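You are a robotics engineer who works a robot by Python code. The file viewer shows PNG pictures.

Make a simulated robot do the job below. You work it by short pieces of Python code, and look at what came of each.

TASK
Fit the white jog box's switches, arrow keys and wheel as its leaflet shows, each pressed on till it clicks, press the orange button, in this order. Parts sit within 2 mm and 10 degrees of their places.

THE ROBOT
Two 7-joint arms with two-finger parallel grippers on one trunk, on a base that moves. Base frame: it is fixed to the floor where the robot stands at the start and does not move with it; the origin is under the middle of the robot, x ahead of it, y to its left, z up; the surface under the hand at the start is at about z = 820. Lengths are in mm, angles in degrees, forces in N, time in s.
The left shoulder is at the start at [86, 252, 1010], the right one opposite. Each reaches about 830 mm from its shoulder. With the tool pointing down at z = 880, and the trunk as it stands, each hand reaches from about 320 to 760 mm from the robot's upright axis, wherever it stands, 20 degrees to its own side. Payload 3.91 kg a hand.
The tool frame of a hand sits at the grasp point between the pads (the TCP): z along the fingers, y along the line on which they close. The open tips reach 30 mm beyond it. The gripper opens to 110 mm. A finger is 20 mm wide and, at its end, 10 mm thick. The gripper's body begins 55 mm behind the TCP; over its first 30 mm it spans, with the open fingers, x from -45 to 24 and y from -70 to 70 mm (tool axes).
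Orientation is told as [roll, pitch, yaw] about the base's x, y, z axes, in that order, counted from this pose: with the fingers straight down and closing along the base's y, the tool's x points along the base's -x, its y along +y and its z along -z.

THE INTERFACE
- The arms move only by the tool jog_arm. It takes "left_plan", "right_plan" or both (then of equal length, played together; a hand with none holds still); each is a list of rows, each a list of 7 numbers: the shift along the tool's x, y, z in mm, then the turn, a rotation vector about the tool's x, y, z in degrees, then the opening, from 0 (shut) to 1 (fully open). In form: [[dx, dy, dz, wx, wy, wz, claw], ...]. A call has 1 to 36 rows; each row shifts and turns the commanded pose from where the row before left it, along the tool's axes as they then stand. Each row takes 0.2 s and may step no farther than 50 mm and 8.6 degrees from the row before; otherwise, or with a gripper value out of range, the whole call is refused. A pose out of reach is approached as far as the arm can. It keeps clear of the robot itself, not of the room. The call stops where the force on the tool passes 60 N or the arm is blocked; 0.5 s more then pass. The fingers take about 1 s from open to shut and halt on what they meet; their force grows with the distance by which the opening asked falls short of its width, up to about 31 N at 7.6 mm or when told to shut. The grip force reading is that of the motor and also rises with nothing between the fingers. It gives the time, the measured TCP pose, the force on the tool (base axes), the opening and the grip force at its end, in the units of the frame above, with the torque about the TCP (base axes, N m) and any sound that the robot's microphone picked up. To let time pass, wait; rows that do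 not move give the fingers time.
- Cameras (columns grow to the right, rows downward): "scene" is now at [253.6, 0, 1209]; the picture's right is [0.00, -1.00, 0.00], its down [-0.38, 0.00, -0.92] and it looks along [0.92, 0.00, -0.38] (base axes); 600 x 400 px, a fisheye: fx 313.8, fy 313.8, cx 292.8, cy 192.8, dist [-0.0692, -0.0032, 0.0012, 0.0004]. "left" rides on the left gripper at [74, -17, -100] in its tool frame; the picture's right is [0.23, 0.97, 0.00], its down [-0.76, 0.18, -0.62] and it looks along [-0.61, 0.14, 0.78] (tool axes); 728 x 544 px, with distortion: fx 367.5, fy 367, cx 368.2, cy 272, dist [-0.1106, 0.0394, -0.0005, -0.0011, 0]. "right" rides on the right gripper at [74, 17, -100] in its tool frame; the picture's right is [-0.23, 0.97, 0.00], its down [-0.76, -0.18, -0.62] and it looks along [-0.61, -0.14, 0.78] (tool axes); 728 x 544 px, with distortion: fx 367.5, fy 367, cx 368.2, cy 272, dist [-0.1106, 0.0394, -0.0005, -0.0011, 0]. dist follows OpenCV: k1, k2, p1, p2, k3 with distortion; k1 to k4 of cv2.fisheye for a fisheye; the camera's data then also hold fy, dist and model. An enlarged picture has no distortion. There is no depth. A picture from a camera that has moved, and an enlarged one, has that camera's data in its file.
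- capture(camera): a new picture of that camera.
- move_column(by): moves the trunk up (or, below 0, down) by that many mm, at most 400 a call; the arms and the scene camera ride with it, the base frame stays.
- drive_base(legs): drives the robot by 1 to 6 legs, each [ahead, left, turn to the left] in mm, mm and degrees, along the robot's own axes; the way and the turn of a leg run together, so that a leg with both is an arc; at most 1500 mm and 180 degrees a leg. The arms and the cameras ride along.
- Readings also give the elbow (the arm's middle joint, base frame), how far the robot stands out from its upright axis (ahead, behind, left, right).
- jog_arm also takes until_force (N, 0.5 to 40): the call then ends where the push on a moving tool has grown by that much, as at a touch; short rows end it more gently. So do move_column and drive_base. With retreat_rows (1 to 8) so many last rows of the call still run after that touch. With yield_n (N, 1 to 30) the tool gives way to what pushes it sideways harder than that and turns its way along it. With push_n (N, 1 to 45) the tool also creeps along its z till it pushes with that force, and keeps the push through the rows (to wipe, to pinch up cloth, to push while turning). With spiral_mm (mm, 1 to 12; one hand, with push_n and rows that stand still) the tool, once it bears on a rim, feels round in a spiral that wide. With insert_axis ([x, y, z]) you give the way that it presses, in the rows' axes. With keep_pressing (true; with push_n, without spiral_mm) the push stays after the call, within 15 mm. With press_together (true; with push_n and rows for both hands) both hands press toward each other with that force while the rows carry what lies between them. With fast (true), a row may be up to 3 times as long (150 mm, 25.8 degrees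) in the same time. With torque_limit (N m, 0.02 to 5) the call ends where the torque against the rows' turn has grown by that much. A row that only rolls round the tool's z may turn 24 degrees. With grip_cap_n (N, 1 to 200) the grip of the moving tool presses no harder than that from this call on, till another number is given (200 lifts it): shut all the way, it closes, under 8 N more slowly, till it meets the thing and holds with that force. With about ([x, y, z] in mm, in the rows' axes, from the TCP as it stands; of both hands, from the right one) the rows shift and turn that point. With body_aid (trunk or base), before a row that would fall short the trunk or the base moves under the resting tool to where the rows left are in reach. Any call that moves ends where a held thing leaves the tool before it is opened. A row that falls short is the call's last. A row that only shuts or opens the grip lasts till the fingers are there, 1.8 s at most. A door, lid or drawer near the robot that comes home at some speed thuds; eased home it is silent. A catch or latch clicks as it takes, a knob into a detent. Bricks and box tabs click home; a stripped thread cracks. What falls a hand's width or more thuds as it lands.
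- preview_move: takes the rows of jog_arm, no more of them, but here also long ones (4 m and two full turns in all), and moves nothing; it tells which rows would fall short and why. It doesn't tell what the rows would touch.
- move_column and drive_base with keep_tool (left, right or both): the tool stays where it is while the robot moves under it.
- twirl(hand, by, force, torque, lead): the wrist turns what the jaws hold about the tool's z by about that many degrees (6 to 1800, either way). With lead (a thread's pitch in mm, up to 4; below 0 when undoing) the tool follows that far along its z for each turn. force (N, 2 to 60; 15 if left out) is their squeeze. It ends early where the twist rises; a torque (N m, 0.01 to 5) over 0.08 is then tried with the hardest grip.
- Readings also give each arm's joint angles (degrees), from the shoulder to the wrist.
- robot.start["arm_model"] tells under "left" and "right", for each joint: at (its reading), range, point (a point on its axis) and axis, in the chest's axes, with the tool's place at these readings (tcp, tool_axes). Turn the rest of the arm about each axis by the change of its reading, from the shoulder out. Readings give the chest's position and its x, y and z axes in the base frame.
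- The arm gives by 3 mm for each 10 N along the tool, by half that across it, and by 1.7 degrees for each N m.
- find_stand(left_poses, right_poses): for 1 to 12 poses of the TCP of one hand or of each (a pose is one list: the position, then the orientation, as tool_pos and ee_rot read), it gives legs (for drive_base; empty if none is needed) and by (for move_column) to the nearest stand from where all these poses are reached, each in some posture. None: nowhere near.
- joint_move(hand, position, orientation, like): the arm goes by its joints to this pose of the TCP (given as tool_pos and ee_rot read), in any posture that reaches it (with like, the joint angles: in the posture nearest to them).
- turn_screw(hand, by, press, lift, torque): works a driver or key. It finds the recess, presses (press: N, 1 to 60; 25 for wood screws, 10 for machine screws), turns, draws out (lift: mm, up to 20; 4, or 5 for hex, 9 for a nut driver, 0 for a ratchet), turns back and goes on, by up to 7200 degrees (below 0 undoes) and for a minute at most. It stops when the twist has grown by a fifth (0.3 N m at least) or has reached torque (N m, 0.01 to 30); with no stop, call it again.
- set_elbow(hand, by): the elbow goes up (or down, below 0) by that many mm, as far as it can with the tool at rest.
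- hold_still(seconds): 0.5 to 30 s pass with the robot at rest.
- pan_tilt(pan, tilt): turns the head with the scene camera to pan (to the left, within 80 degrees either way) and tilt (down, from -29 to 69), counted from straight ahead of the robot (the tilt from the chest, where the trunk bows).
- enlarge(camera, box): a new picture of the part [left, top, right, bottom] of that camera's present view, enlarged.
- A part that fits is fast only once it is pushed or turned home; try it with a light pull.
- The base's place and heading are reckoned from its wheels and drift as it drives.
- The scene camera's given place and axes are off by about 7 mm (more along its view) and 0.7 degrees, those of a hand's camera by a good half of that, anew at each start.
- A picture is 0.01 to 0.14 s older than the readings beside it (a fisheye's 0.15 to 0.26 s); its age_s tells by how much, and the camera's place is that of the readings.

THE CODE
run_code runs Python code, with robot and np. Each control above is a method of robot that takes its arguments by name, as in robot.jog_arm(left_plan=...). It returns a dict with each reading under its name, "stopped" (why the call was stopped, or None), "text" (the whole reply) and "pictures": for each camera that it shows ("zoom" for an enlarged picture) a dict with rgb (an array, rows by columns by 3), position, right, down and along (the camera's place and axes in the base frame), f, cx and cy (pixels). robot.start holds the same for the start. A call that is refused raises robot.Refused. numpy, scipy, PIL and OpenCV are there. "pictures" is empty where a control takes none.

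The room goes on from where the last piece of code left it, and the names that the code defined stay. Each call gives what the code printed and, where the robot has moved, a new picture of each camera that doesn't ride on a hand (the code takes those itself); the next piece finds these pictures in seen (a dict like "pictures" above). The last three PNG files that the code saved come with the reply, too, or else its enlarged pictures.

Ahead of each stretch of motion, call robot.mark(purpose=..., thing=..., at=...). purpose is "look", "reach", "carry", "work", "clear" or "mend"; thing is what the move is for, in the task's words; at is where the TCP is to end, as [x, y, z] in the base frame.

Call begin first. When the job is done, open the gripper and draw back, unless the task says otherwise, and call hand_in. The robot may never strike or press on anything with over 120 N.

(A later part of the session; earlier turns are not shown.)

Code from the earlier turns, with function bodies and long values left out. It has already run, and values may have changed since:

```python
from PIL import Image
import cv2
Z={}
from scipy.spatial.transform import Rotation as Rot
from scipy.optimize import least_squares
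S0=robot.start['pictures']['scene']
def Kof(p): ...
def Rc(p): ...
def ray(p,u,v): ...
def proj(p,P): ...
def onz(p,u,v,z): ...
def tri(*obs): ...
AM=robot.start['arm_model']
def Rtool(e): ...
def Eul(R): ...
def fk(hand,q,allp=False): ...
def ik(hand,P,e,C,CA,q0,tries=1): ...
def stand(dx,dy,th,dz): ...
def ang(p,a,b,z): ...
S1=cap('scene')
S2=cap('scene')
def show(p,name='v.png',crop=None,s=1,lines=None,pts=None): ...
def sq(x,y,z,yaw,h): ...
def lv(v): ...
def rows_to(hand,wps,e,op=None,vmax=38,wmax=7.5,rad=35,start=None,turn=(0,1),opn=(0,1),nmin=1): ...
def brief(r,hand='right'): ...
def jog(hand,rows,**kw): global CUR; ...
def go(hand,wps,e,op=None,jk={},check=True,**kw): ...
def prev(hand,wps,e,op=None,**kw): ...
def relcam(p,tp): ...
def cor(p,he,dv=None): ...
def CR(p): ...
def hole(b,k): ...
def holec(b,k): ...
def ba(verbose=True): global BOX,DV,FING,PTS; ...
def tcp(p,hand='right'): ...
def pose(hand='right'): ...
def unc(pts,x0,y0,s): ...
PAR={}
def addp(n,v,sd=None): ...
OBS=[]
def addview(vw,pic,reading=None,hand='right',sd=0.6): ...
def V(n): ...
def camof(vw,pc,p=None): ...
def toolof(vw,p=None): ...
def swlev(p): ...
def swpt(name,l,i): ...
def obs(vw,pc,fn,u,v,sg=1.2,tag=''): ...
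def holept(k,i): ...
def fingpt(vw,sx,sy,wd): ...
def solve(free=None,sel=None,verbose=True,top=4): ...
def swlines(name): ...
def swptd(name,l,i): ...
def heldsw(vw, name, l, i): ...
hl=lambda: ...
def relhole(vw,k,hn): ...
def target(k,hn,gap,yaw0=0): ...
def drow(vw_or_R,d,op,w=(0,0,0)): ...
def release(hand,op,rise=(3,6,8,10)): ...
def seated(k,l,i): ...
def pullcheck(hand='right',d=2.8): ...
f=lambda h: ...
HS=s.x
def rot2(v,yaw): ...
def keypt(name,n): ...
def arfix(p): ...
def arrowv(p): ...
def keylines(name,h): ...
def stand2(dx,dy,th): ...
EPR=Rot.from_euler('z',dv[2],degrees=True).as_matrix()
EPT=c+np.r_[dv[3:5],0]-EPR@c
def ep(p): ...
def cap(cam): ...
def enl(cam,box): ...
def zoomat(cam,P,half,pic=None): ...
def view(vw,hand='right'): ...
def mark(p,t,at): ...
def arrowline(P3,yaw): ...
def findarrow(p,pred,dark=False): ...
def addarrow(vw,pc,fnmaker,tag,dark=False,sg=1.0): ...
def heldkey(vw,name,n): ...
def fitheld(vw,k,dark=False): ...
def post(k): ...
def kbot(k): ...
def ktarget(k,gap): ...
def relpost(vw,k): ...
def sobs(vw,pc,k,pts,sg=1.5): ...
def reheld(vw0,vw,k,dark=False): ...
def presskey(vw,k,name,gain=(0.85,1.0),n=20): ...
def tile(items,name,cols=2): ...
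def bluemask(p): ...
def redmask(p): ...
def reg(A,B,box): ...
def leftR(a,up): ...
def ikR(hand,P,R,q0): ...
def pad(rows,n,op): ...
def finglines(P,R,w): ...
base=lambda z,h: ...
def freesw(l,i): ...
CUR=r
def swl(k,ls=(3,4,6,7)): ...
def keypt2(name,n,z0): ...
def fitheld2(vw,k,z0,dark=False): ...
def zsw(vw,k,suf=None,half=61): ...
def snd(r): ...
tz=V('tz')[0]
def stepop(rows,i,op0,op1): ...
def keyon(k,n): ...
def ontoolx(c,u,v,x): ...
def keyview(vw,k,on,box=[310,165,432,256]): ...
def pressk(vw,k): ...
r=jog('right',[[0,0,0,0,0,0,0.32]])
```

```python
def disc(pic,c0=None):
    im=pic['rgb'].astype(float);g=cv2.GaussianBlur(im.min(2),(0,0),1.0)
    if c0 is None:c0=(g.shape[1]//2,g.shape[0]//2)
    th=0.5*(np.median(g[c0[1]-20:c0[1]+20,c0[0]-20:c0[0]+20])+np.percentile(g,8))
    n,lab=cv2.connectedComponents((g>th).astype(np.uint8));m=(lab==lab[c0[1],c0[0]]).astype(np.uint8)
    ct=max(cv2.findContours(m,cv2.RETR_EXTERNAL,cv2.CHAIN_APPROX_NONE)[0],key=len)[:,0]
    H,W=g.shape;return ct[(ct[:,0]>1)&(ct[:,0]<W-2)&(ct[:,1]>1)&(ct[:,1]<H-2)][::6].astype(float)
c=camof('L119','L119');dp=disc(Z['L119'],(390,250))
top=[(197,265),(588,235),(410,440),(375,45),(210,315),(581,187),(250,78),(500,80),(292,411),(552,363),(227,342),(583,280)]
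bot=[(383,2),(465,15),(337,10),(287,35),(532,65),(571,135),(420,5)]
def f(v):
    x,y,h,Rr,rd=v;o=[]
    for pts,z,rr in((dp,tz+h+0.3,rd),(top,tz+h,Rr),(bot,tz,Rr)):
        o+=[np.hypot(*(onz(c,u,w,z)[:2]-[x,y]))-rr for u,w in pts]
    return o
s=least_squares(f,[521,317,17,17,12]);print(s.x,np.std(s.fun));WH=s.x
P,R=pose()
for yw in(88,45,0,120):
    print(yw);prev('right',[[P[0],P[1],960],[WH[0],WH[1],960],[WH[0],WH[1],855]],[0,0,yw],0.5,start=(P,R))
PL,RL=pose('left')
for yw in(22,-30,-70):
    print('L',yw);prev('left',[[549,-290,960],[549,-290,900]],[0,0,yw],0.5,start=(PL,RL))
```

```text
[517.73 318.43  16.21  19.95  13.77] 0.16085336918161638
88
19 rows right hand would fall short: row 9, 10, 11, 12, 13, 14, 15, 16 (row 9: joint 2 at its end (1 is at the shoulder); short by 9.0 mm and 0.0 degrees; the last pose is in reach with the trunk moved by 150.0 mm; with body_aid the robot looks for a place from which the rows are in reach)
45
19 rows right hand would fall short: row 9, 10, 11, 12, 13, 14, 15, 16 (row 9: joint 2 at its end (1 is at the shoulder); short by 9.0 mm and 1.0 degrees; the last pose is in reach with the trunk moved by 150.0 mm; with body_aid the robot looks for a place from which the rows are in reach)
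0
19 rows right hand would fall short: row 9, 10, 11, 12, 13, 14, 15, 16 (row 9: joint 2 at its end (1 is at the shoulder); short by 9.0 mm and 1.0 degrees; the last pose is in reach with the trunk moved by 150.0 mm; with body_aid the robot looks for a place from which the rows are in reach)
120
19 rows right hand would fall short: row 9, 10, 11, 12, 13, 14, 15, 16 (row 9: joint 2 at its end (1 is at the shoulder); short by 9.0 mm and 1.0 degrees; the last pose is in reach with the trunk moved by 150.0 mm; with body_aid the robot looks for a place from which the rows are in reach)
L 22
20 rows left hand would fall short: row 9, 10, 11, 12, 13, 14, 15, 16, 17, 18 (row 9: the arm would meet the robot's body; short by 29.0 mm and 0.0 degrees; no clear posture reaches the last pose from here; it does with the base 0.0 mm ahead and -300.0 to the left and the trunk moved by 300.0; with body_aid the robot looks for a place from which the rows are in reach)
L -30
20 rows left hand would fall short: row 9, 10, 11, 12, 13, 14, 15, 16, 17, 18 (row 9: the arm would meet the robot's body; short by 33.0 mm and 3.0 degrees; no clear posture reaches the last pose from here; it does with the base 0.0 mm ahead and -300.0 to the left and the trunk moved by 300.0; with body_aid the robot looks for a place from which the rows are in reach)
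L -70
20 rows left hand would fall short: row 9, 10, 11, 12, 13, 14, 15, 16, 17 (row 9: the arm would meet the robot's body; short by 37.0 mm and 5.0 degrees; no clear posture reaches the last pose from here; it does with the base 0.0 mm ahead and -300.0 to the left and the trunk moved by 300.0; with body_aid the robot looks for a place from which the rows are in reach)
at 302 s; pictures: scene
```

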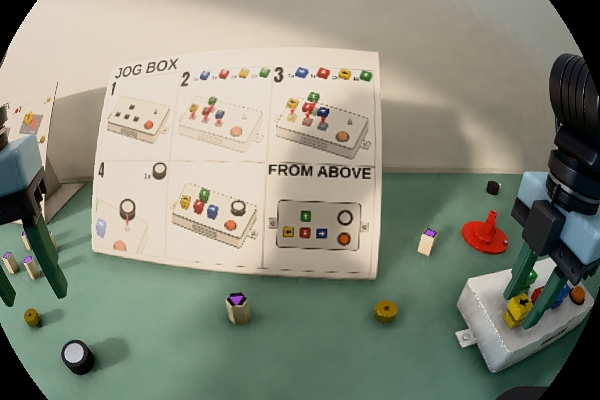

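```python
W=[WH[0],WH[1]];SH=list(V('shaft')[:2]);BT=[494.7,-289.3]
for yw,ys in((60,0),(90,30),(30,-30)):
    r=robot.find_stand(right_poses=[W+[854,0,0,yw],W+[930,0,0,yw],[540,0,960,0,0,(yw+ys)/2],SH+[950,0,0,ys],SH+[895,0,0,ys],BT+[895,0,0,ys]]);print('R',yw,ys,r['text'])
for ys in(-30,-70,0):
    r=robot.find_stand(left_poses=[SH+[950,0,0,ys],SH+[895,0,0,ys],BT+[895,0,0,ys]]);print('L',ys,r['text'])
print({k:v for k,v in AM['right'].items()} if isinstance(AM['right'],dict) else AM['right'])
```

```text
R 60 0 legs: [[0.0, 0.0, 15.0]]
by: 0.0
R 90 30 legs: [[0.0, 0.0, 15.0]]
by: 0.0
R 30 -30 legs: [[0.0, 0.0, 15.0]]
by: 0.0
L -30 legs: [[-75.0, -300.0, 0.0]]
by: 200.0
L -70 legs: [[-75.0, -300.0, 0.0]]
by: 200.0
L 0 legs: [[-75.0, -300.0, 0.0]]
by: 200.0
{'at': [33.15, 126.06, 31.27, 100.85, 132.54, -105.71, 28.01], 'range': [[-66.0, 170.0], [-23.0, 147.0], [-147.0, 147.0], [2.0, 144.0], [-164.0, 164.0], [-115.0, 115.0], [-172.0, 172.0]], 'point': [[20.0, -182.0, 0.0], [20.0, -252.0, 0.0], [-12.1, -332.7, 49.2], [-72.5, -511.9, 188.6], [-26.4, -489.5, 277.6], [86.1, -395.0, 426.2], [117.8, -395.0, 381.3]], 'axis': [[0.0, -1.0, 0.0], [-0.8373, 0.0, -0.5468], [-0.3219, -0.8084, 0.4928], [-0.8124, 0.5031, 0.2947], [0.5381, 0.4523, 0.7112], [0.3838, -0.8828, 0.271], [0.5767, 0.0, -0.817]], 'slides': [False, False, False, False, False, False, False], 'tcp': [195.6, -395.0, 271.0], 'tool_axes': [[-0.817, -0.0002, -0.5767], [-0.0001, 1.0, -0.0001], [0.5767, 0.0, -0.817]]}
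at 302 s; pictures: scene
```

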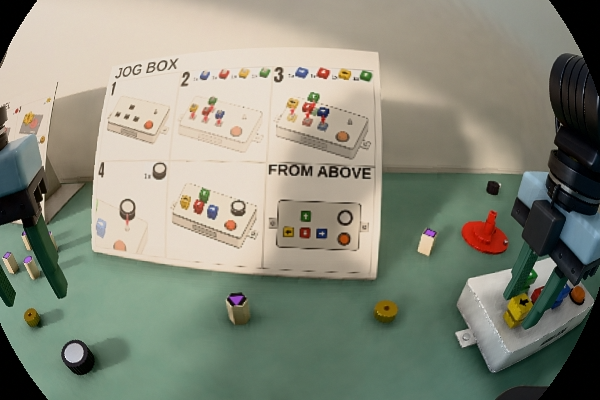

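```python
for k_ in ['chest position','chest axes','trunk travel left (down, up)','stands out','left_elbow','left_tool_pos']:print(k_,robot.start.get(k_))
LB_R=tri((cor(S2,HS),338,277),(cor(S0,HS),308,309))[0];LT_R=tri((cor(S2,HS),328,47),(cor(S0,HS),322,139),(cor(S1,HS),325,80))[0];LT_L=tri((cor(S2,HS),67,65),(cor(S0,HS),132,138),(cor(S1,HS),111,91))[0]
print(LB_R,LT_R,LT_L)
sc=cor(cap('scene'),HS);print(onz(sc,378,278,tz),onz(sc,92,251,tz))
print(list(CUR.keys()))
print(AM['left']['range'])
```

```text
chest position [69.3, 0.1, 1022.5]
chest axes [[0.8174, 0.0, -0.5761], [0.0, 1.0, 0.0], [0.5761, 0.0, 0.8174]]
trunk travel left (down, up) [-270.0, 244.0]
stands out [478.0, 319.0, 310.0, 592.0]
left_elbow [323.0, 230.0, 1245.8]
left_tool_pos [431.4, -17.3, 1204.1]
[643.04 -22.4  835.89] [ 790.22  -48.62 1091.03] [ 752.01  300.53 1106.96]
[657.82 -32.71 820.04] [731.45 399.29 820.04]
['stopped', 'text', 'time', 'left_tool_pos', 'left_ee_rot', 'left_contact_force', 'left_mean force', 'left_torque', 'left_grip_width', 'left_finger_force', 'left_joint angles', 'left_elbow', 'right_tool_pos', 'right_ee_rot', 'right_contact_force', 'right_mean force', 'right_torque', 'right_grip_width', 'right_finger_force', 'right_joint angles', 'right_elbow', "right joints allow a turn about the tool's z of", 'trunk travel left (down, up)', 'robot x, y, heading', 'stands out', 'chest position', 'chest axes', 'head pan, tilt', 'pictures']
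[[-66.0, 170.0], [-23.0, 147.0], [-147.0, 147.0], [2.0, 144.0], [-164.0, 164.0], [-115.0, 115.0], [-172.0, 172.0]]
at 302 s; pictures: none, as the robot has not moved
```

```python
def chestat(x,y,th,fwd=69.3,z=1022.5,bow=35.2):
    Rz=Rot.from_euler('z',th,degrees=True).as_matrix();return np.array([x,y,0])+Rz@[fwd,0,z],Rz@Rot.from_euler('y',bow,degrees=True).as_matrix()
qL=np.array(CUR['left_joint angles']);qR=np.array(CUR['right_joint angles'])
for (x,y,th) in((115,37,-18),(115,37,-28),(115,37,-38),(115,-100,-18),(100,-200,-10)):
    C,CA=chestat(x,y,th)
    for T in([549.3,-290,895],[494.7,-289.3,897]):
        q,e,m=ik('left',T,[0,0,th],C,CA,qL);pts=C+fk('left',q,True)[2]@CA.T
        print((x,y,th),q.round(0),round(e,1),round(m),'elbow',pts[3].round(0))
ims=[robot.start['pictures']['right']['rgb'],robot.start['pictures']['left']['rgb']]+[Z[k]['rgb'] for k in('R28full','R95full','R88full','L66full') if k in Z]
Image.fromarray(np.vstack([np.hstack(ims[:3]),np.hstack(ims[3:6])])).resize((1638,816)).save('a.png')
Image.fromarray(np.hstack([S0['rgb'],S2['rgb']])).save('b.png')
```

```text
(115, 37, -18) [134. -22. -89.  47.  98. -94.  70.] 0.0 1 elbow [ 506.   15. 1059.]
(115, 37, -18) [136. -21. -89.  59. 100. -93.  80.] 0.0 2 elbow [ 508.   18. 1067.]
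(115, 37, -28) [135.  -4. -90.  67.  99. -93.  71.] 0.0 19 elbow [ 570.   17. 1066.]
(115, 37, -28) [136.  -6. -90.  74. 101. -92.  80.] 0.0 17 elbow [ 563.   11. 1072.]
(115, 37, -38) [135.  11. -91.  82. 100. -92.  70.] 0.0 23 elbow [ 618.   10. 1069.]
(115, 37, -38) [136.   9. -91.  88. 101. -91.  79.] 0.0 24 elbow [ 608.   -3. 1074.]
(115, -100, -18) [136.   6. -90.  90. 101. -91.  85.] 0.0 24 elbow [ 588.   16. 1075.]
(115, -100, -18) [137.   4. -89.  98. 102. -90.  94.] 0.0 25 elbow [ 583.    6. 1082.]
(100, -200, -10) [137.  12. -90.  99. 101. -90.  87.] 0.0 25 elbow [ 555.   18. 1077.]
(100, -200, -10) [138.  12. -89. 108. 103. -90.  96.] 0.0 25 elbow [ 554.   14. 1083.]
at 302 s; pictures: a.png, b.png
```

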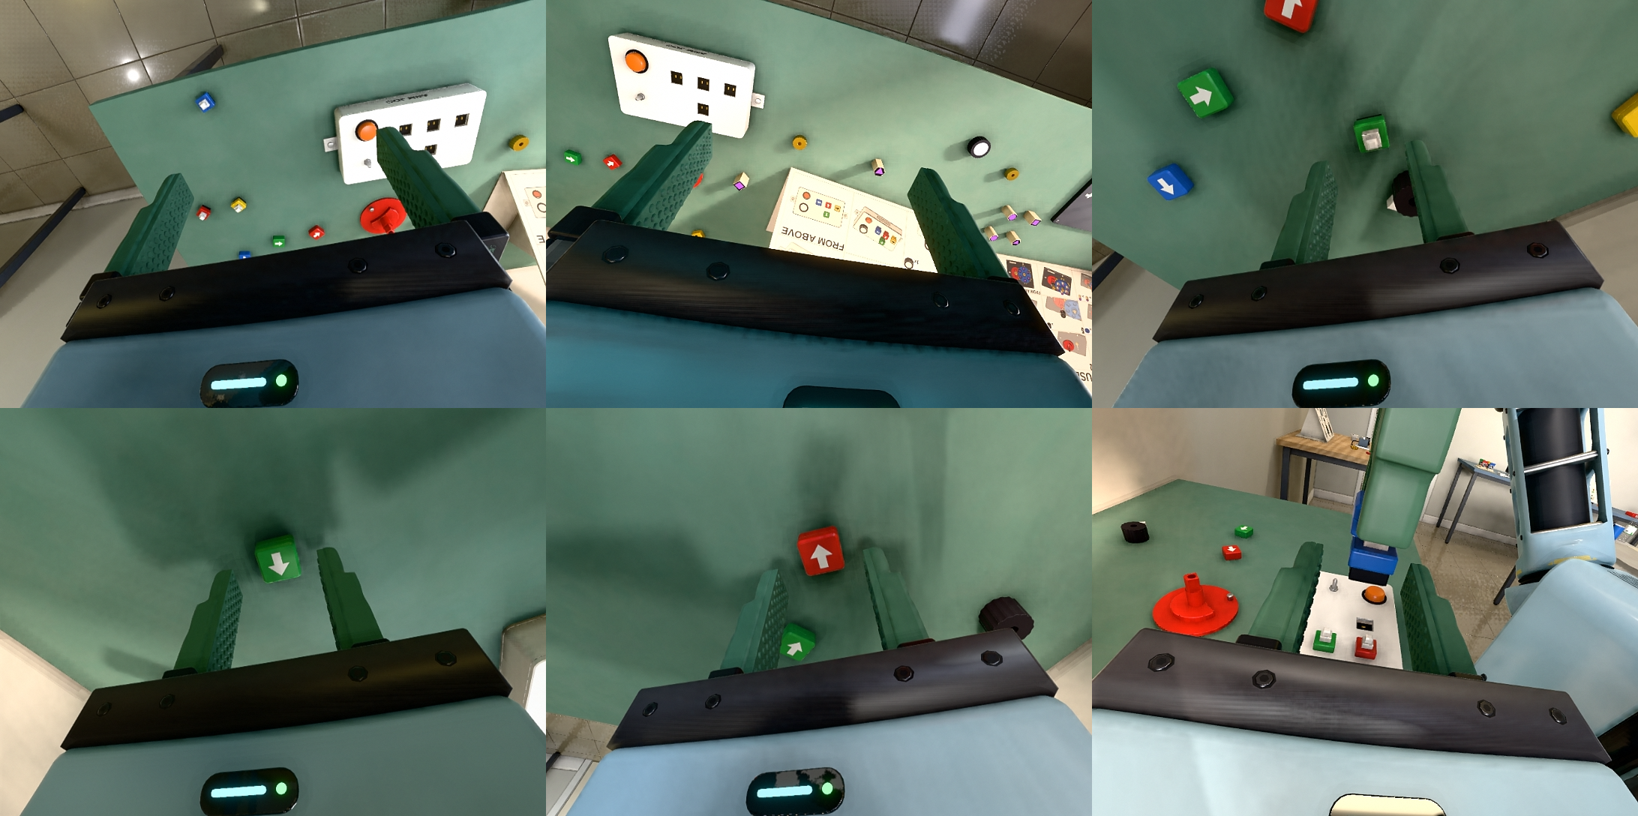

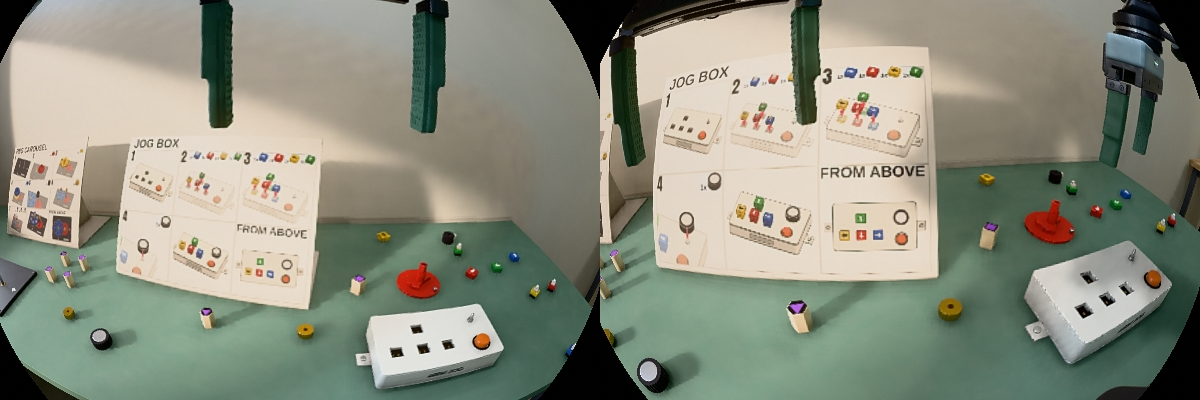

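```python
PL,RL=toolof('L119');TL=np.array([WH[0],WH[1],tz+34.5])
rl=rows_to('left',[[WH[0],WH[1],900],TL],[0,0,22],0.55,start=(PL,RL),vmax=17,rad=20)
n=len(rl);print(n,PL)
rr_=pad([[0,0,-z_,0,0,0,0.32] for z_ in(4,8,12,14,12,7,3)],n,0.32)
pv=robot.preview_move(left_plan=rl,right_plan=rr_)['text'];print(pv)
assert 'every row is in reach' in pv
mark('reach','wheel',TL)
r=robot.jog_arm(left_plan=rl,right_plan=rr_);CUR=r;brief(r,'left');brief(r,'right');snd(r)
view('L120','left');Z['L120']=zoomat('left',[WH[0],WH[1],tz+12],90,pic=camof('L120','L120full'));show(Z['L120'],'b.png')
view('R120');show(Z['R120full'],'a.png',s=1.5)
```

```text
9 [518.65 318.51 951.84]
every row is in reach
t 304.4 pos [520.1, 318.7, 855.0] rot [-0.2, 0.0, 21.7] F [-0.1, -0.2, -0.2] T [-0.01, 0.0, 0.0] w 60.8 gf 0.0 
  q [143.9, 31.7, -83.1, 109.1, 105.6, -99.1, 79.4] stopped: None
  >> left joints allow a turn about the tool's z of: [250.0, -100.0]
  >> right joints allow a turn about the tool's z of: [210.0, -170.0]
t 304.4 pos [511.2, -148.3, 964.2] rot [-0.1, 0.0, 88.5] F [-0.2, 0.0, 0.2] T [0.0, -0.01, 0.01] w 35.3 gf 0.0 
  q [45.2, 112.6, 40.3, 132.1, 138.3, -103.5, -11.0] stopped: None
  >> left joints allow a turn about the tool's z of: [250.0, -100.0]
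  >> right joints allow a turn about the tool's z of: [210.0, -170.0]
[] None
at 304 s; pictures: scene, b.png, a.png
```

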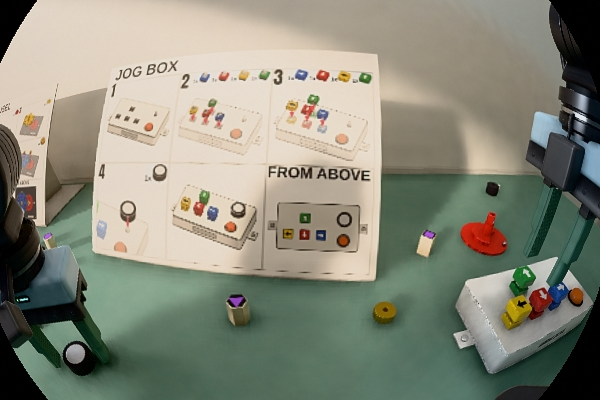

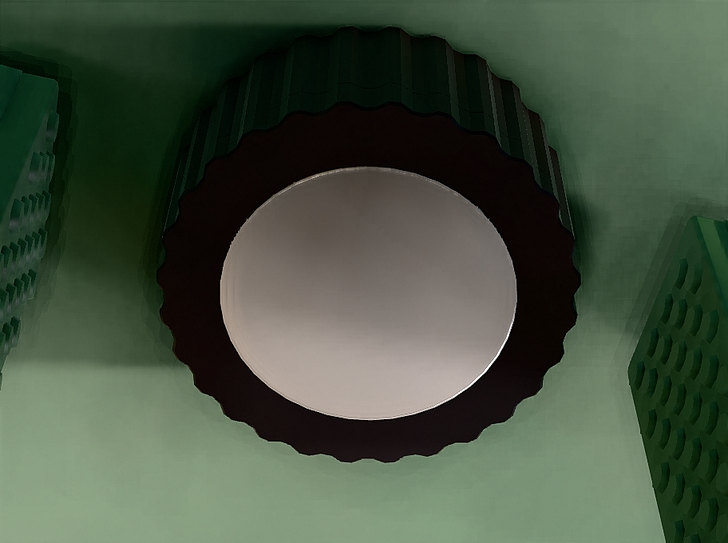

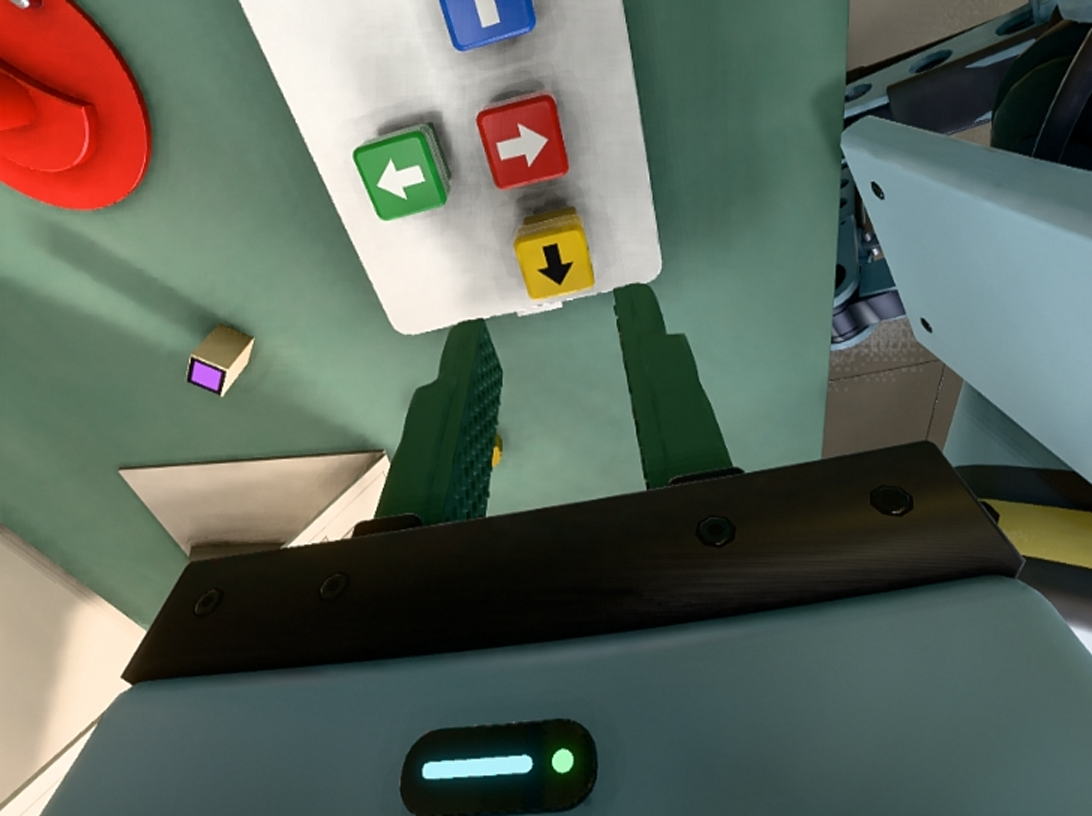

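```python
def disc(pic,c0):
    im=pic['rgb'].astype(float);g=cv2.GaussianBlur(im.max(2),(0,0),1.0)
    pts=[];H,W=g.shape
    for a in np.radians(np.arange(0,360,8)):
        rr=np.arange(60,260,0.5);u=c0[0]+rr*np.cos(a);v=c0[1]+rr*np.sin(a)
        pr=cv2.remap(g.astype(np.float32),u[None].astype(np.float32),v[None].astype(np.float32),cv2.INTER_LINEAR,borderMode=cv2.BORDER_REPLICATE)[0]
        lo=np.where(pr<0.6*np.minimum.accumulate(np.r_[[pr[0]]*14,pr[:-14]]))[0]
        if len(lo)==0:continue
        j0=lo[0];seg=-np.gradient(pr)[max(j0-12,0):j0+6];j=max(j0-12,0)+seg.argmax()
        if 2<u[j]<W-3 and 2<v[j]<H-3:pts.append((u[j],v[j]))
    return np.array(pts)
c1=camof('L119','L119');c2=camof('L120','L120');d1=disc(Z['L119'],(390,250));d2=disc(Z['L120'],(368,293));print(len(d1),len(d2))
top2=[(156,277),(581,283),(350,462),(387,462),(347,101),(394,102),(441,113),(265,441),(563,352),(173,348),(302,109),(520,402),(224,415)]
bot2=[(350,26),(393,27),(435,36),(480,56),(308,35),(515,82),(540,116),(262,55)]
def f(v):
    x,y,h,Rr,rd,x2,y2,z2=v;o=[]
    for c,dd,tp,bt,cx,z0 in((c1,d1,top,bot,(x,y),tz),(c2,d2,top2,bot2,(x2,y2),tz+z2)):
        for pts,z,rr,w in((dd,z0+h+0.3,rd,1),(tp,z0+h,Rr,0.6),(bt,z0,Rr,0.6)):
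            o+=[w*(np.hypot(*(onz(c,u,v_,z)[:2]-cx))-rr)/0.08 for u,v_ in pts]
    return o+[z2/0.7]
s=least_squares(f,np.r_[WH,WH[:2],0],loss='soft_l1');print(s.x,np.std(s.fun));WH2=s.x
PL,RL=toolof('L120');print(PL,Eul(RL),RL.T@(np.r_[WH2[5:7],tz+WH2[7]]-PL))
```

```text
45 45
[517.66 318.36  16.58  19.76  13.84 517.62 318.66  -0.17] 1.450560499964538
[518.05 318.29 855.15] [-0.04 -0.01 21.81] [ 0.27  0.53 35.28]
at 304 s; pictures: none, as the robot has not moved
```

```python
r=jog('left',[[0,0,0,0,0,0,0.0]]);snd(r)
view('L121','left');WBOX=[276,140,456,274];Z['L121']=enl('left',WBOX);show(Z['L121'],'b.png')
def fitwheel(vw,pc,zprior,sdz,c0=(368,293)):
    c=camof(vw,pc);P,R=toolof(vw);dd=disc(Z[pc],c0)
    D=np.array([c['right']*(u-c['cx'])/c['f']+c['down']*(v-c['cy'])/c['f']+c['along'] for u,v in dd])@R;o=R.T@(c['position']-P)
    def f(v):
        q=o+D*((v[2]-WH2[2]-0.3-o[2])/D[:,2])[:,None];return np.r_[(np.hypot(q[:,0]-v[0],q[:,1]-v[1])-WH2[4])/0.08,(v[2]-zprior)/sdz]
    s=least_squares(f,[0,0,zprior],loss='soft_l1');print('wheel bottom centre in tool',s.x,np.std(s.fun).round(2),len(dd));return s.x
HW=fitwheel('L121','L121',35.2,0.3)
```

```text
t 305.4 pos [520.2, 318.9, 855.0] rot [-0.2, 0.0, 21.7] F [0.1, 0.6, 0.0] T [-0.02, 0.0, 0.0] w 38.8 gf 30.9 
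  q [143.9, 31.7, -83.1, 109.1, 105.6, -99.2, 79.4] stopped: None
  >> left_mean force: [-0.17, -0.07, 0.03]
  >> right_mean force: [-0.22, 0.25, -0.01]
  >> left joints allow a turn about the tool's z of: [250.0, -100.0]
[] None
wheel bottom centre in tool [ 0.57 -0.25 34.99] 21.88 43
at 305 s; pictures: scene, b.png
```

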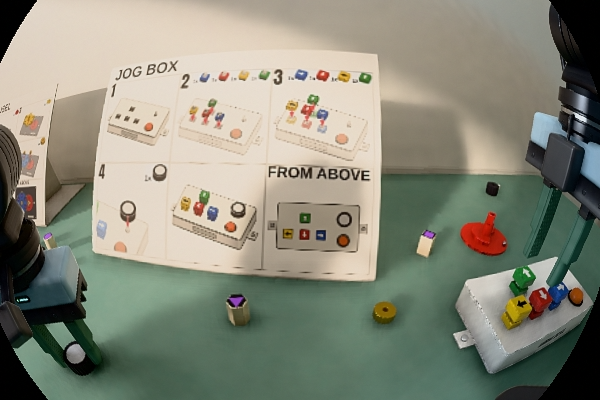

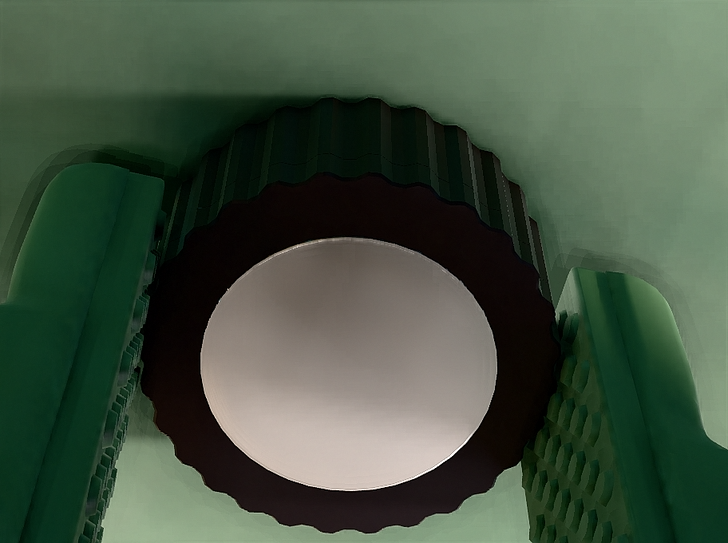

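```python
HW=fitwheel('L121','L121',35.2,0.3,(349,364))
assert abs(HW[0])<2 and abs(HW[1])<1
mark('carry','wheel',[549.3,-290.1,899])
r=robot.move_column(by=100);CUR=r;brief(r,'left');brief(r,'right');snd(r)
assert r['stopped'] is None and r['left_tool_pos'][2]>940 and r['left_grip_width']>36
print(r['left_elbow'],r['right_elbow'],r['chest position'],r['stands out'])
r=robot.drive_base(legs=[[0,0,-55]]);CUR=r;print(r['text'])
view('L122','left');show(Z['L122full'],'a.png',s=1.5)
```

```text
wheel bottom centre in tool [ 0.47 -0.24 35.1 ] 0.27 45
t 307.2 pos [521.1, 319.4, 955.1] rot [0.4, -0.1, 21.7] F [-0.6, 0.4, -0.9] T [-0.02, -0.06, -0.01] w 38.8 gf 31.1 
  q [123.1, 26.4, -64.3, 104.3, 94.4, -114.7, 78.3] stopped: None
t 307.2 pos [512.0, -148.1, 1065.5] rot [0.0, 0.0, 88.5] F [1.1, -0.1, 0.4] T [-0.01, 0.01, -0.02] w 35.3 gf 0.0 
  q [41.7, 118.5, 33.0, 128.8, 137.5, -98.5, -17.2] stopped: None
[] None
[342.9, 534.4, 1013.7] [397.9, -427.6, 1187.8] [176.7, 64.6, 1024.2] [526.0, 319.0, 447.0, 616.0]
time: 309.9
left_tool_pos: [575.8, -134.1, 955.6]
left_ee_rot: [0.0, 0.1, -33.6]
left_contact_force: [-0.1, 0.2, -0.9]
left_torque: [-0.02, 0.01, 0.02]
left_grip_width: 38.8
left_finger_force: 30.7
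left_joint angles: [123.1, 26.6, -64.1, 104.1, 94.7, -114.6, 78.1]
left_elbow: [649.5, 133.3, 1013.0]
right_tool_pos: [187.3, -395.4, 1065.2]
right_ee_rot: [0.0, -0.2, 33.2]
right_contact_force: [0.5, 0.0, -0.2]
right_torque: [0.02, -0.02, 0.02]
right_grip_width: 35.3
right_finger_force: 0.1
right_joint angles: [41.7, 118.5, 33.0, 128.8, 137.4, -98.5, -17.1]
right_elbow: [-109.9, -456.5, 1189.1]
trunk travel left (down, up): [-272.0, 242.0]
robot x, y, heading: [111.9, 39.4, -33.9]
stands out: [527.0, 319.0, 448.0, 616.0]
chest position: [170.0, 1.2, 1023.4]
chest axes: [[0.6823, -0.4524, -0.5743], [0.5527, 0.8334, 0.0001], [0.4786, -0.3175, 0.8186]]
head pan, tilt: [-26.9, 27.9]
at 310 s; pictures: scene, a.png
```

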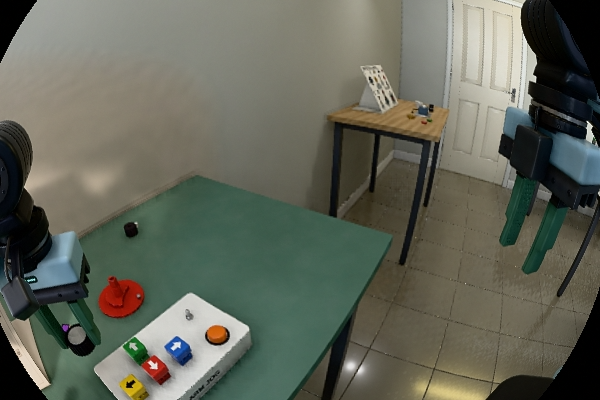

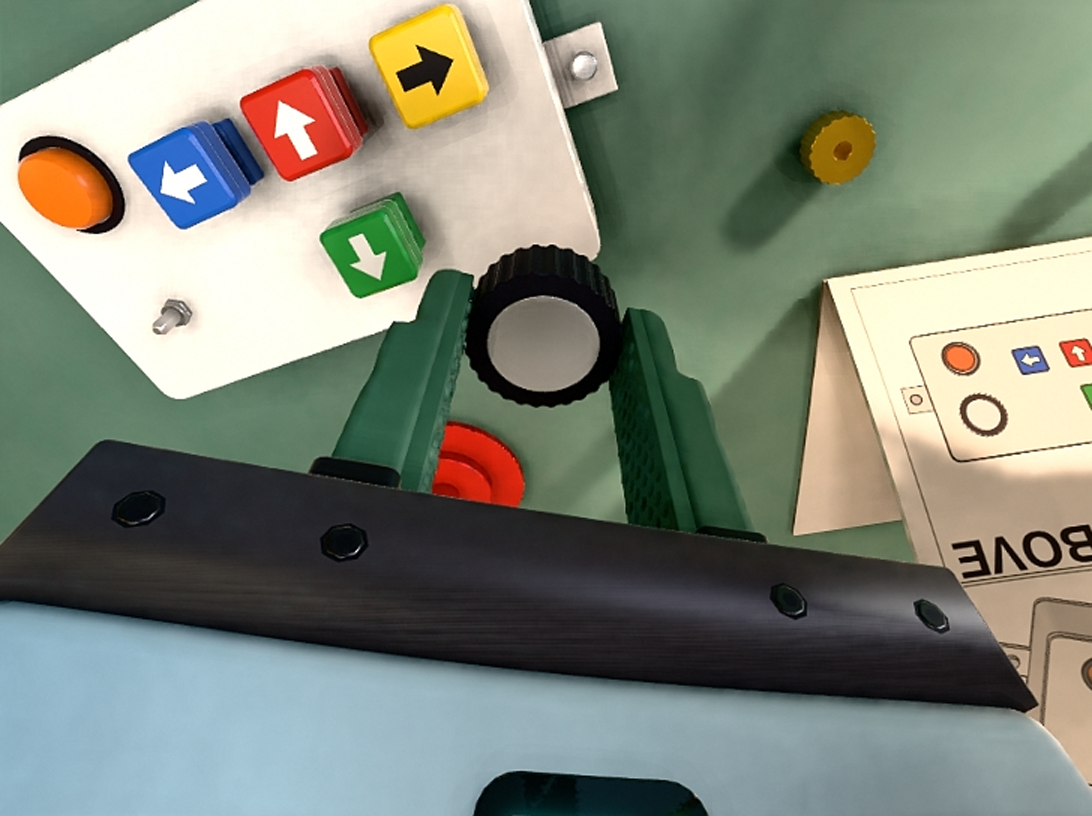

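```python
vw='L122';PAR['dv'+vw][2]=np.array([0.15,0.15,2,10,10,1.5])
for k_,(u,v) in dict(B=(183,182),R=(295,130),G=(367,255),Y=(425,70)).items():
    obs(vw,vw+'full',(lambda k_:lambda p:np.r_[hole(p['box'],k_)[:2],887.7])(k_),u/1.5,v/1.5,2,'rough')
solve(['dv'+vw],lambda o:o[0]==vw);OBS[:]=[o for o in OBS if o[6]!='rough']
for kk in 'BRGY':
    Z[vw+kk]=zoomat('left',post(kk)+[0,0,5],66,pic=camof(vw,vw+'full'))
    addarrow(vw,vw+kk,lambda n:keyon(kk,n),'on'+kk,kk=='Y')
solve(['dv'+vw,'onY'],lambda o:o[0]==vw)
Z[vw+'s']=zoomat('left',V('shaft')-[0,0,8],45,pic=camof(vw,vw+'full'));show(camof(vw,vw+'s'),'a.png',pts=[V('shaft'),np.r_[V('shaft')[:2],V('box')[2]]])
Z[vw+'o']=zoomat('left',[494.7,-289.3,865],61,pic=camof(vw,vw+'full'));show(camof(vw,vw+'o'),'b.png',pts=[[494.7,-289.3,869]])
print(toolof(vw)[0],Eul(toolof(vw)[1]))
```

```text
dvL122 [-0.03 -0.   -0.73 -0.52 -1.58  1.74] sd [0.15 0.15 0.64 1.05 0.92 1.39]
rms 0.7 [('L122full', 'rough', np.float64(1.0)), ('L122full', 'rough', np.float64(0.8)), ('L122full', 'rough', np.float64(0.5)), ('L122full', 'rough', np.float64(0.4))]
onB shift [-0.79 -0.8 ] err 0.1
onR shift [0.64 1.48] err 0.11
onG shift [-1.83  1.86] err 0.13
onY shift [1.15 4.93] err 0.09
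dvL122 [ 0.01  0.04 -0.45 -0.89 -1.62  1.91] sd [0.1  0.11 0.04 0.35 0.27 0.25]
onY [ 0.01 -0.02  0.11] sd [0.05 0.05 0.23]
rms 0.36 [('L122B', 'onBtip', np.float64(0.8)), ('L122B', 'onBhl', np.float64(0.7)), ('L122R', 'onRtip', np.float64(0.6)), ('L122Y', 'onYhl', np.float64(0.6))]
[ 574.78 -137.61  956.63] [ -0.05   0.13 -33.86]
at 310 s; pictures: a.png, b.png
```

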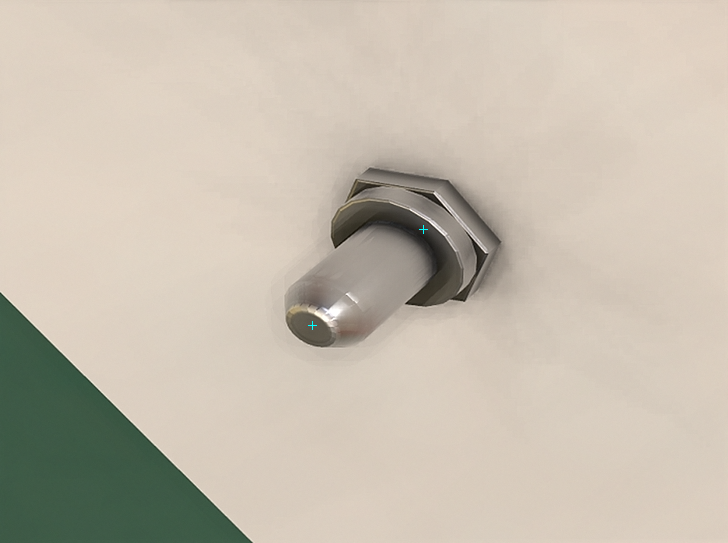

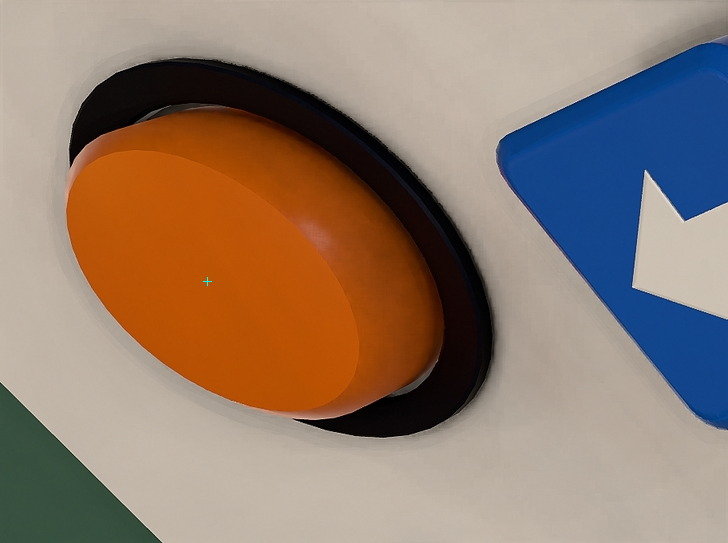

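```python
obs('L122','L122s',lambda p:p['shaft'],310,326,1.5,'shaft')
print([(o[0],o[6]) for o in OBS if 'shaft' in o[6].lower() or o[6].startswith('sh')])
solve(['shaft'],lambda o:'shaft' in o[6].lower())
dv=V('dvL122');Rd=Rot.from_rotvec(np.radians([0,0,dv[2]])).as_matrix();cpos=Z['L122full']['position']
EPT=Rd@(EPT-cpos)+cpos+dv[3:];EPR=Rd@EPR
PL,RL=toolof('L122');print(PL,pose('left')[0])
e=[0,0,-33.9]
def wtarget(gap):return V('shaft')+[0,0,gap]-Rtool(e)@HW
T=wtarget(6)
rows=rows_to('left',[[T[0],T[1],950],T],e,0.0,start=(PL,RL),vmax=30,rad=28)
pv=robot.preview_move(left_plan=rows)['text'];print(len(rows),pv,T)
assert 'every row is in reach' in pv
mark('carry','wheel',wtarget(-11))
r=jog('left',rows);snd(r)
def wview(vw,on='BR'):
    view(vw,'left');show(Z[vw+'full'],'a.png',s=1.5);PAR['dv'+vw][2][3:]=1.5;PAR['dv'+vw][2][:3]=0.12
    for kk in on:
        Z[vw+kk]=zoomat('left',post(kk)+[0,0,5],70,pic=camof(vw,vw+'full'))
        try:addarrow(vw,vw+kk,lambda n:keyon(kk,n),'on'+kk,kk=='Y')
        except Exception as ex:print(kk,'not found')
    solve(['dv'+vw],lambda o:o[0]==vw)
    P,R=toolof(vw);d=V('shaft')-(P+R@HW);print(P,Eul(R),'shaft-wheel',d);return d
d=wview('L123','BRG')
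```

```text
[('R2', 'shaft'), ('R3', 'shaft'), ('R33', 'shaft'), ('R3', 'shaft'), ('L65', 'shaft'), ('L66', 'shaft'), ('L122', 'shaft')]
shaft [ 549.21 -290.14  875.41] sd [0.09 0.18 0.21]
rms 0.54 [('R33s', 'shaft', np.float64(0.8)), ('R3shaft', 'shaft', np.float64(0.7)), ('R3shaft', 'shaft', np.float64(0.7)), ('R2shaft', 'shaft', np.float64(0.5))]
[ 574.78 -137.61  956.63] [ 574.85 -137.63  956.69]
9 every row is in reach [ 549.74 -290.2   916.51]
t 312.1 pos [552.3, -285.9, 915.2] rot [-0.1, 0.1, -33.5] F [-0.7, 0.1, -0.1] T [-0.04, -0.03, 0.0] w 38.8 gf 30.9 
  q [131.7, 4.2, -83.0, 74.0, 94.4, -99.0, 70.6] stopped: None
  >> left joints allow a turn about the tool's z of: [240.0, -100.0]
[] None
onB shift [  3.01 -10.85] err 0.11
R not found
onG shift [11.51 -3.36] err 0.15
dvL123 [-0.    0.    0.02  0.03  1.71 -1.98] sd [0.11 0.11 0.03 0.22 0.22 0.27]
rms 0.49 [('L123B', 'onBtip', np.float64(1.1)), ('L123B', 'onBhr', np.float64(0.7)), ('L123G', 'onGtip', np.float64(0.6)), ('L123B', 'onBhl', np.float64(0.5))]
[ 550.35 -289.11  915.72] [ -0.11   0.06 -33.86] shaft-wheel [-0.54 -1.05 -5.22]
at 312 s; pictures: scene, a.png
```

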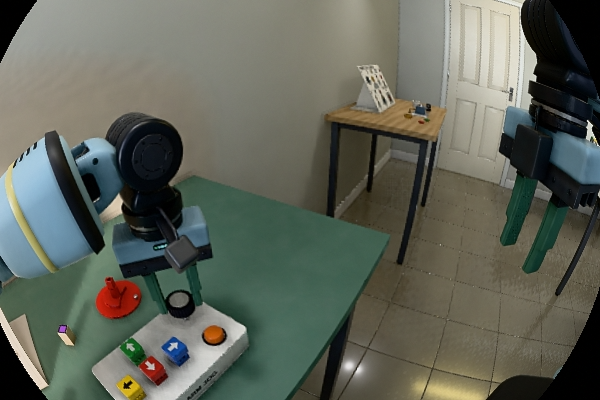

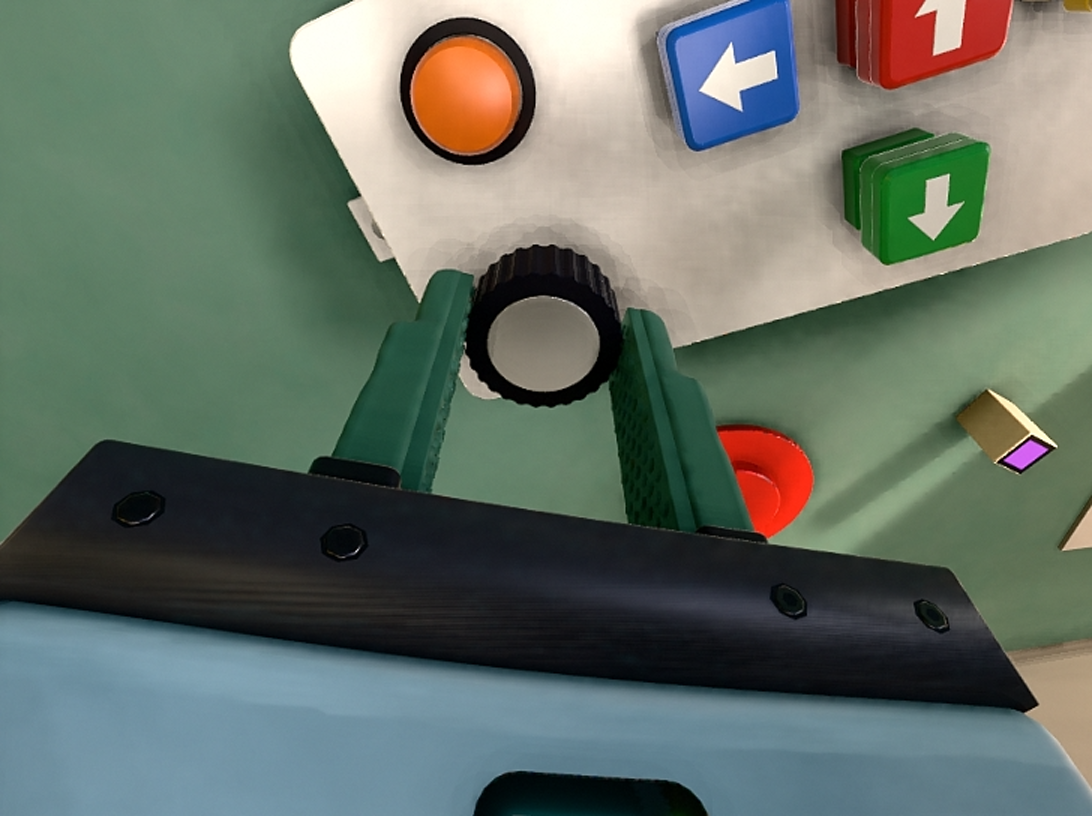

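```python
Z['L123']=enl('left',WBOX);HW=fitwheel('L123','L123',35.1,0.2,(349,364))
Z['L123o']=zoomat('left',[494.7,-289.3,865],70,pic=camof('L123','L123full'))
P,R=toolof('L123');d=V('shaft')-(P+R@HW);print(d)
mark('work','wheel',wtarget(-11))
rows=[drow('L123',[0.4*d[0],0.4*d[1],-1.8],0.0),drow('L123',[0.3*d[0],0.3*d[1],-1.8],0.0)]+[drow('L123',[0,0,-1.5],0.0)]*6+[[0,0,0,0,0,0,0]]*2
r=jog('left',rows,until_force=4);snd(r)
d=wview('L124','BG');Z['S124']=zoomat('scene',[549,-290,872],26);show(Z['S124'],'c.png');show(Z['L123o'],'b.png')
```

```text
wheel bottom centre in tool [ 0.49 -0.24 35.08] 0.49 45
[-0.54 -1.07 -5.23]
t 314.3 pos [550.3, -287.5, 902.4] rot [-0.1, 0.0, -33.6] F [0.6, -0.2, -0.7] T [0.0, -0.01, 0.0] w 38.8 gf 30.6 
  q [131.0, 4.3, -84.5, 74.5, 94.3, -97.2, 70.8] stopped: None
  >> left_mean force: [-0.12, 0.41, 0.29]
  >> right_mean force: [-0.29, 0.08, -0.29]
  >> left joints allow a turn about the tool's z of: [240.0, -100.0]
[] None
onB shift [  5.91 -40.16] err 0.12
onG shift [ 18.78 -26.25] err 0.14
dvL124 [-0.01 -0.   -0.02  1.95  0.38 -1.22] sd [0.11 0.11 0.03 0.19 0.19 0.26]
rms 0.48 [('L124B', 'onBtip', np.float64(1.0)), ('L124B', 'onBhr', np.float64(0.6)), ('L124B', 'onBhl', np.float64(0.6)), ('L124G', 'onGtip', np.float64(0.5))]
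[ 549.14 -290.13  903.14] [ -0.04   0.11 -33.89] shaft-wheel [ 0.67 -0.1   7.34]
at 314 s; pictures: scene, a.png, c.png, b.png
```

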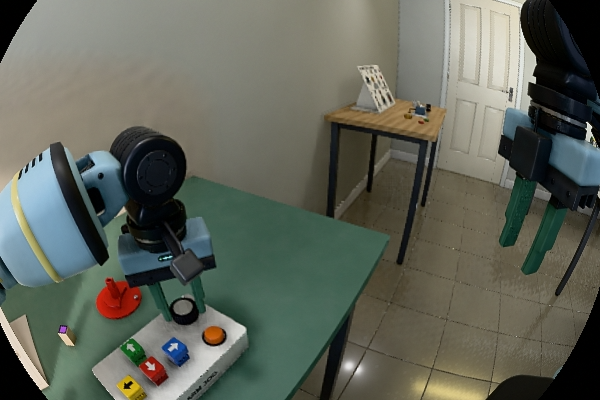

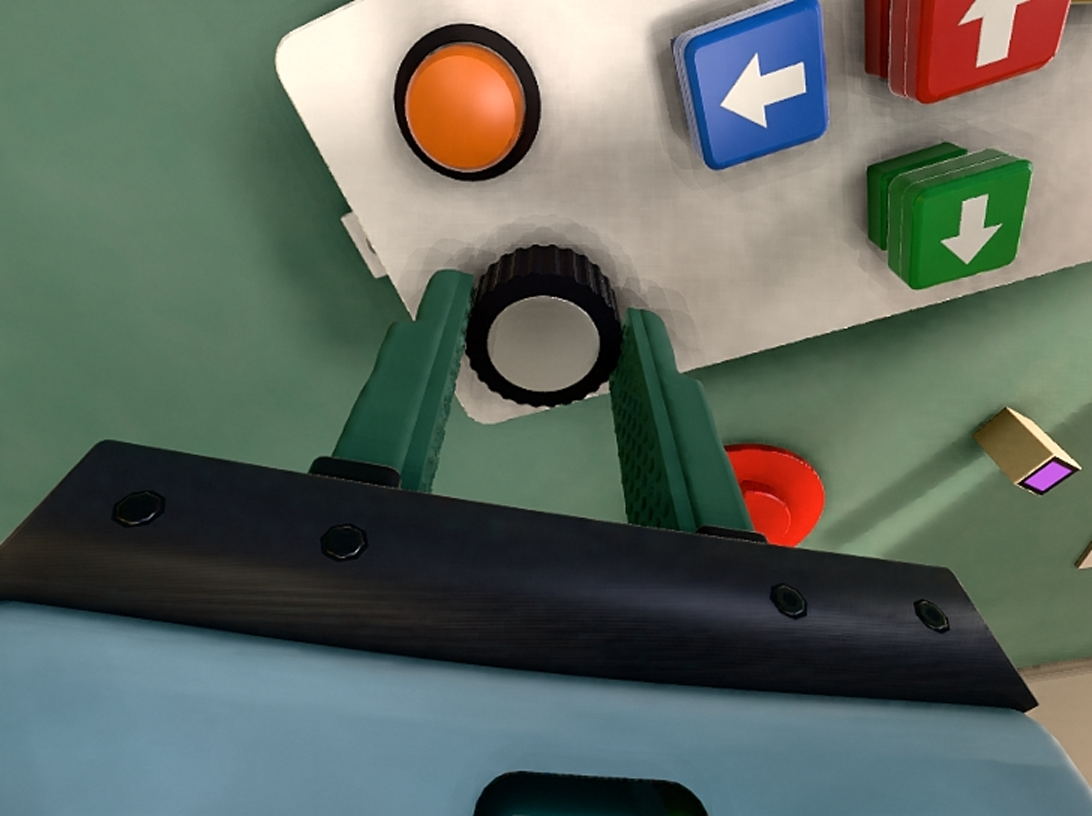

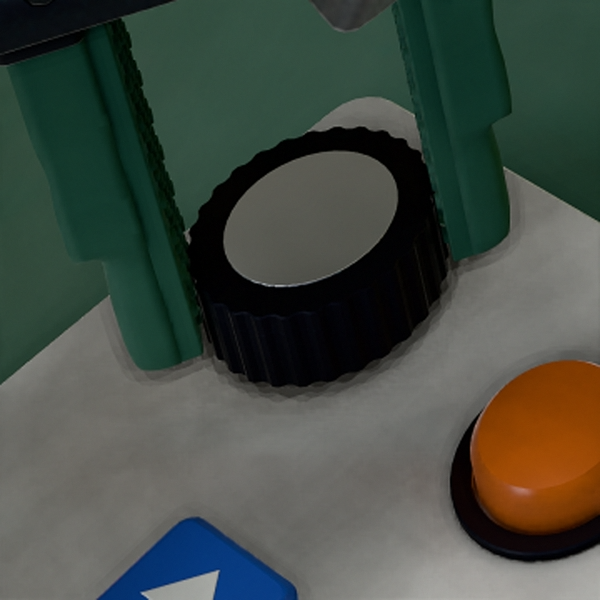

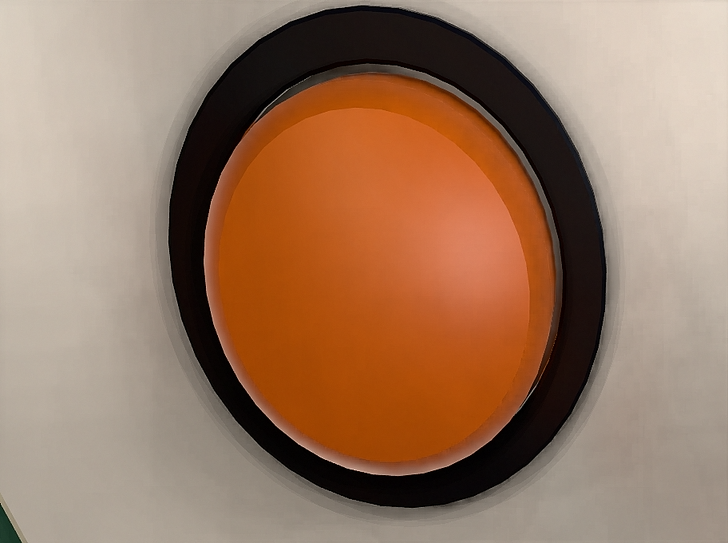

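```python
rows=[drow('L124',[0.3,-0.05,-1.0],0.0)]+[drow('L124',[0,0,-1.0],0.0)]*7
r=jog('left',rows,until_force=7);snd(r)
d=wview('L125','BG')
```

```text
t 316.1 pos [551.6, -288.5, 899.5] rot [0.0, 0.0, -33.6] F [-0.8, 2.7, -0.6] T [0.0, 0.05, 0.05] w 38.8 gf 30.8 
  q [130.6, 4.3, -84.6, 74.6, 94.1, -97.1, 70.7] stopped: stopped in row 6 (left hand): the force on the tool changed by as much as was asked; the commanded pose now lies on the row's line, as far along as the tool got
  >> left joints allow a turn about the tool's z of: [240.0, -100.0]
  >> heard: snap
  >> stopped in row 6 (left hand): the force on the tool changed by as much as was asked; the commanded pose now lies on the row's line, as far along as the tool got
['heard: snap'] stopped in row 6 (left hand): the force on the tool changed by as much as was asked; the commanded pose now lies on the row's line, as far along as the tool got
onB shift [-17.16 -14.29] err 0.12
onG shift [-7.26 -5.6 ] err 0.14
dvL125 [ 0.    0.01  0.08  1.58  1.92 -0.84] sd [0.11 0.11 0.03 0.19 0.19 0.26]
rms 0.43 [('L125B', 'onBtip', np.float64(0.9)), ('L125B', 'onBhl', np.float64(0.7)), ('L125B', 'onBhr', np.float64(0.5)), ('L125B', 'onBir', np.float64(0.4))]
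[ 549.15 -289.83  900.01] [  0.01   0.21 -33.92] shaft-wheel [ 0.7  -0.46 10.48]
at 316 s; pictures: scene, a.png
```

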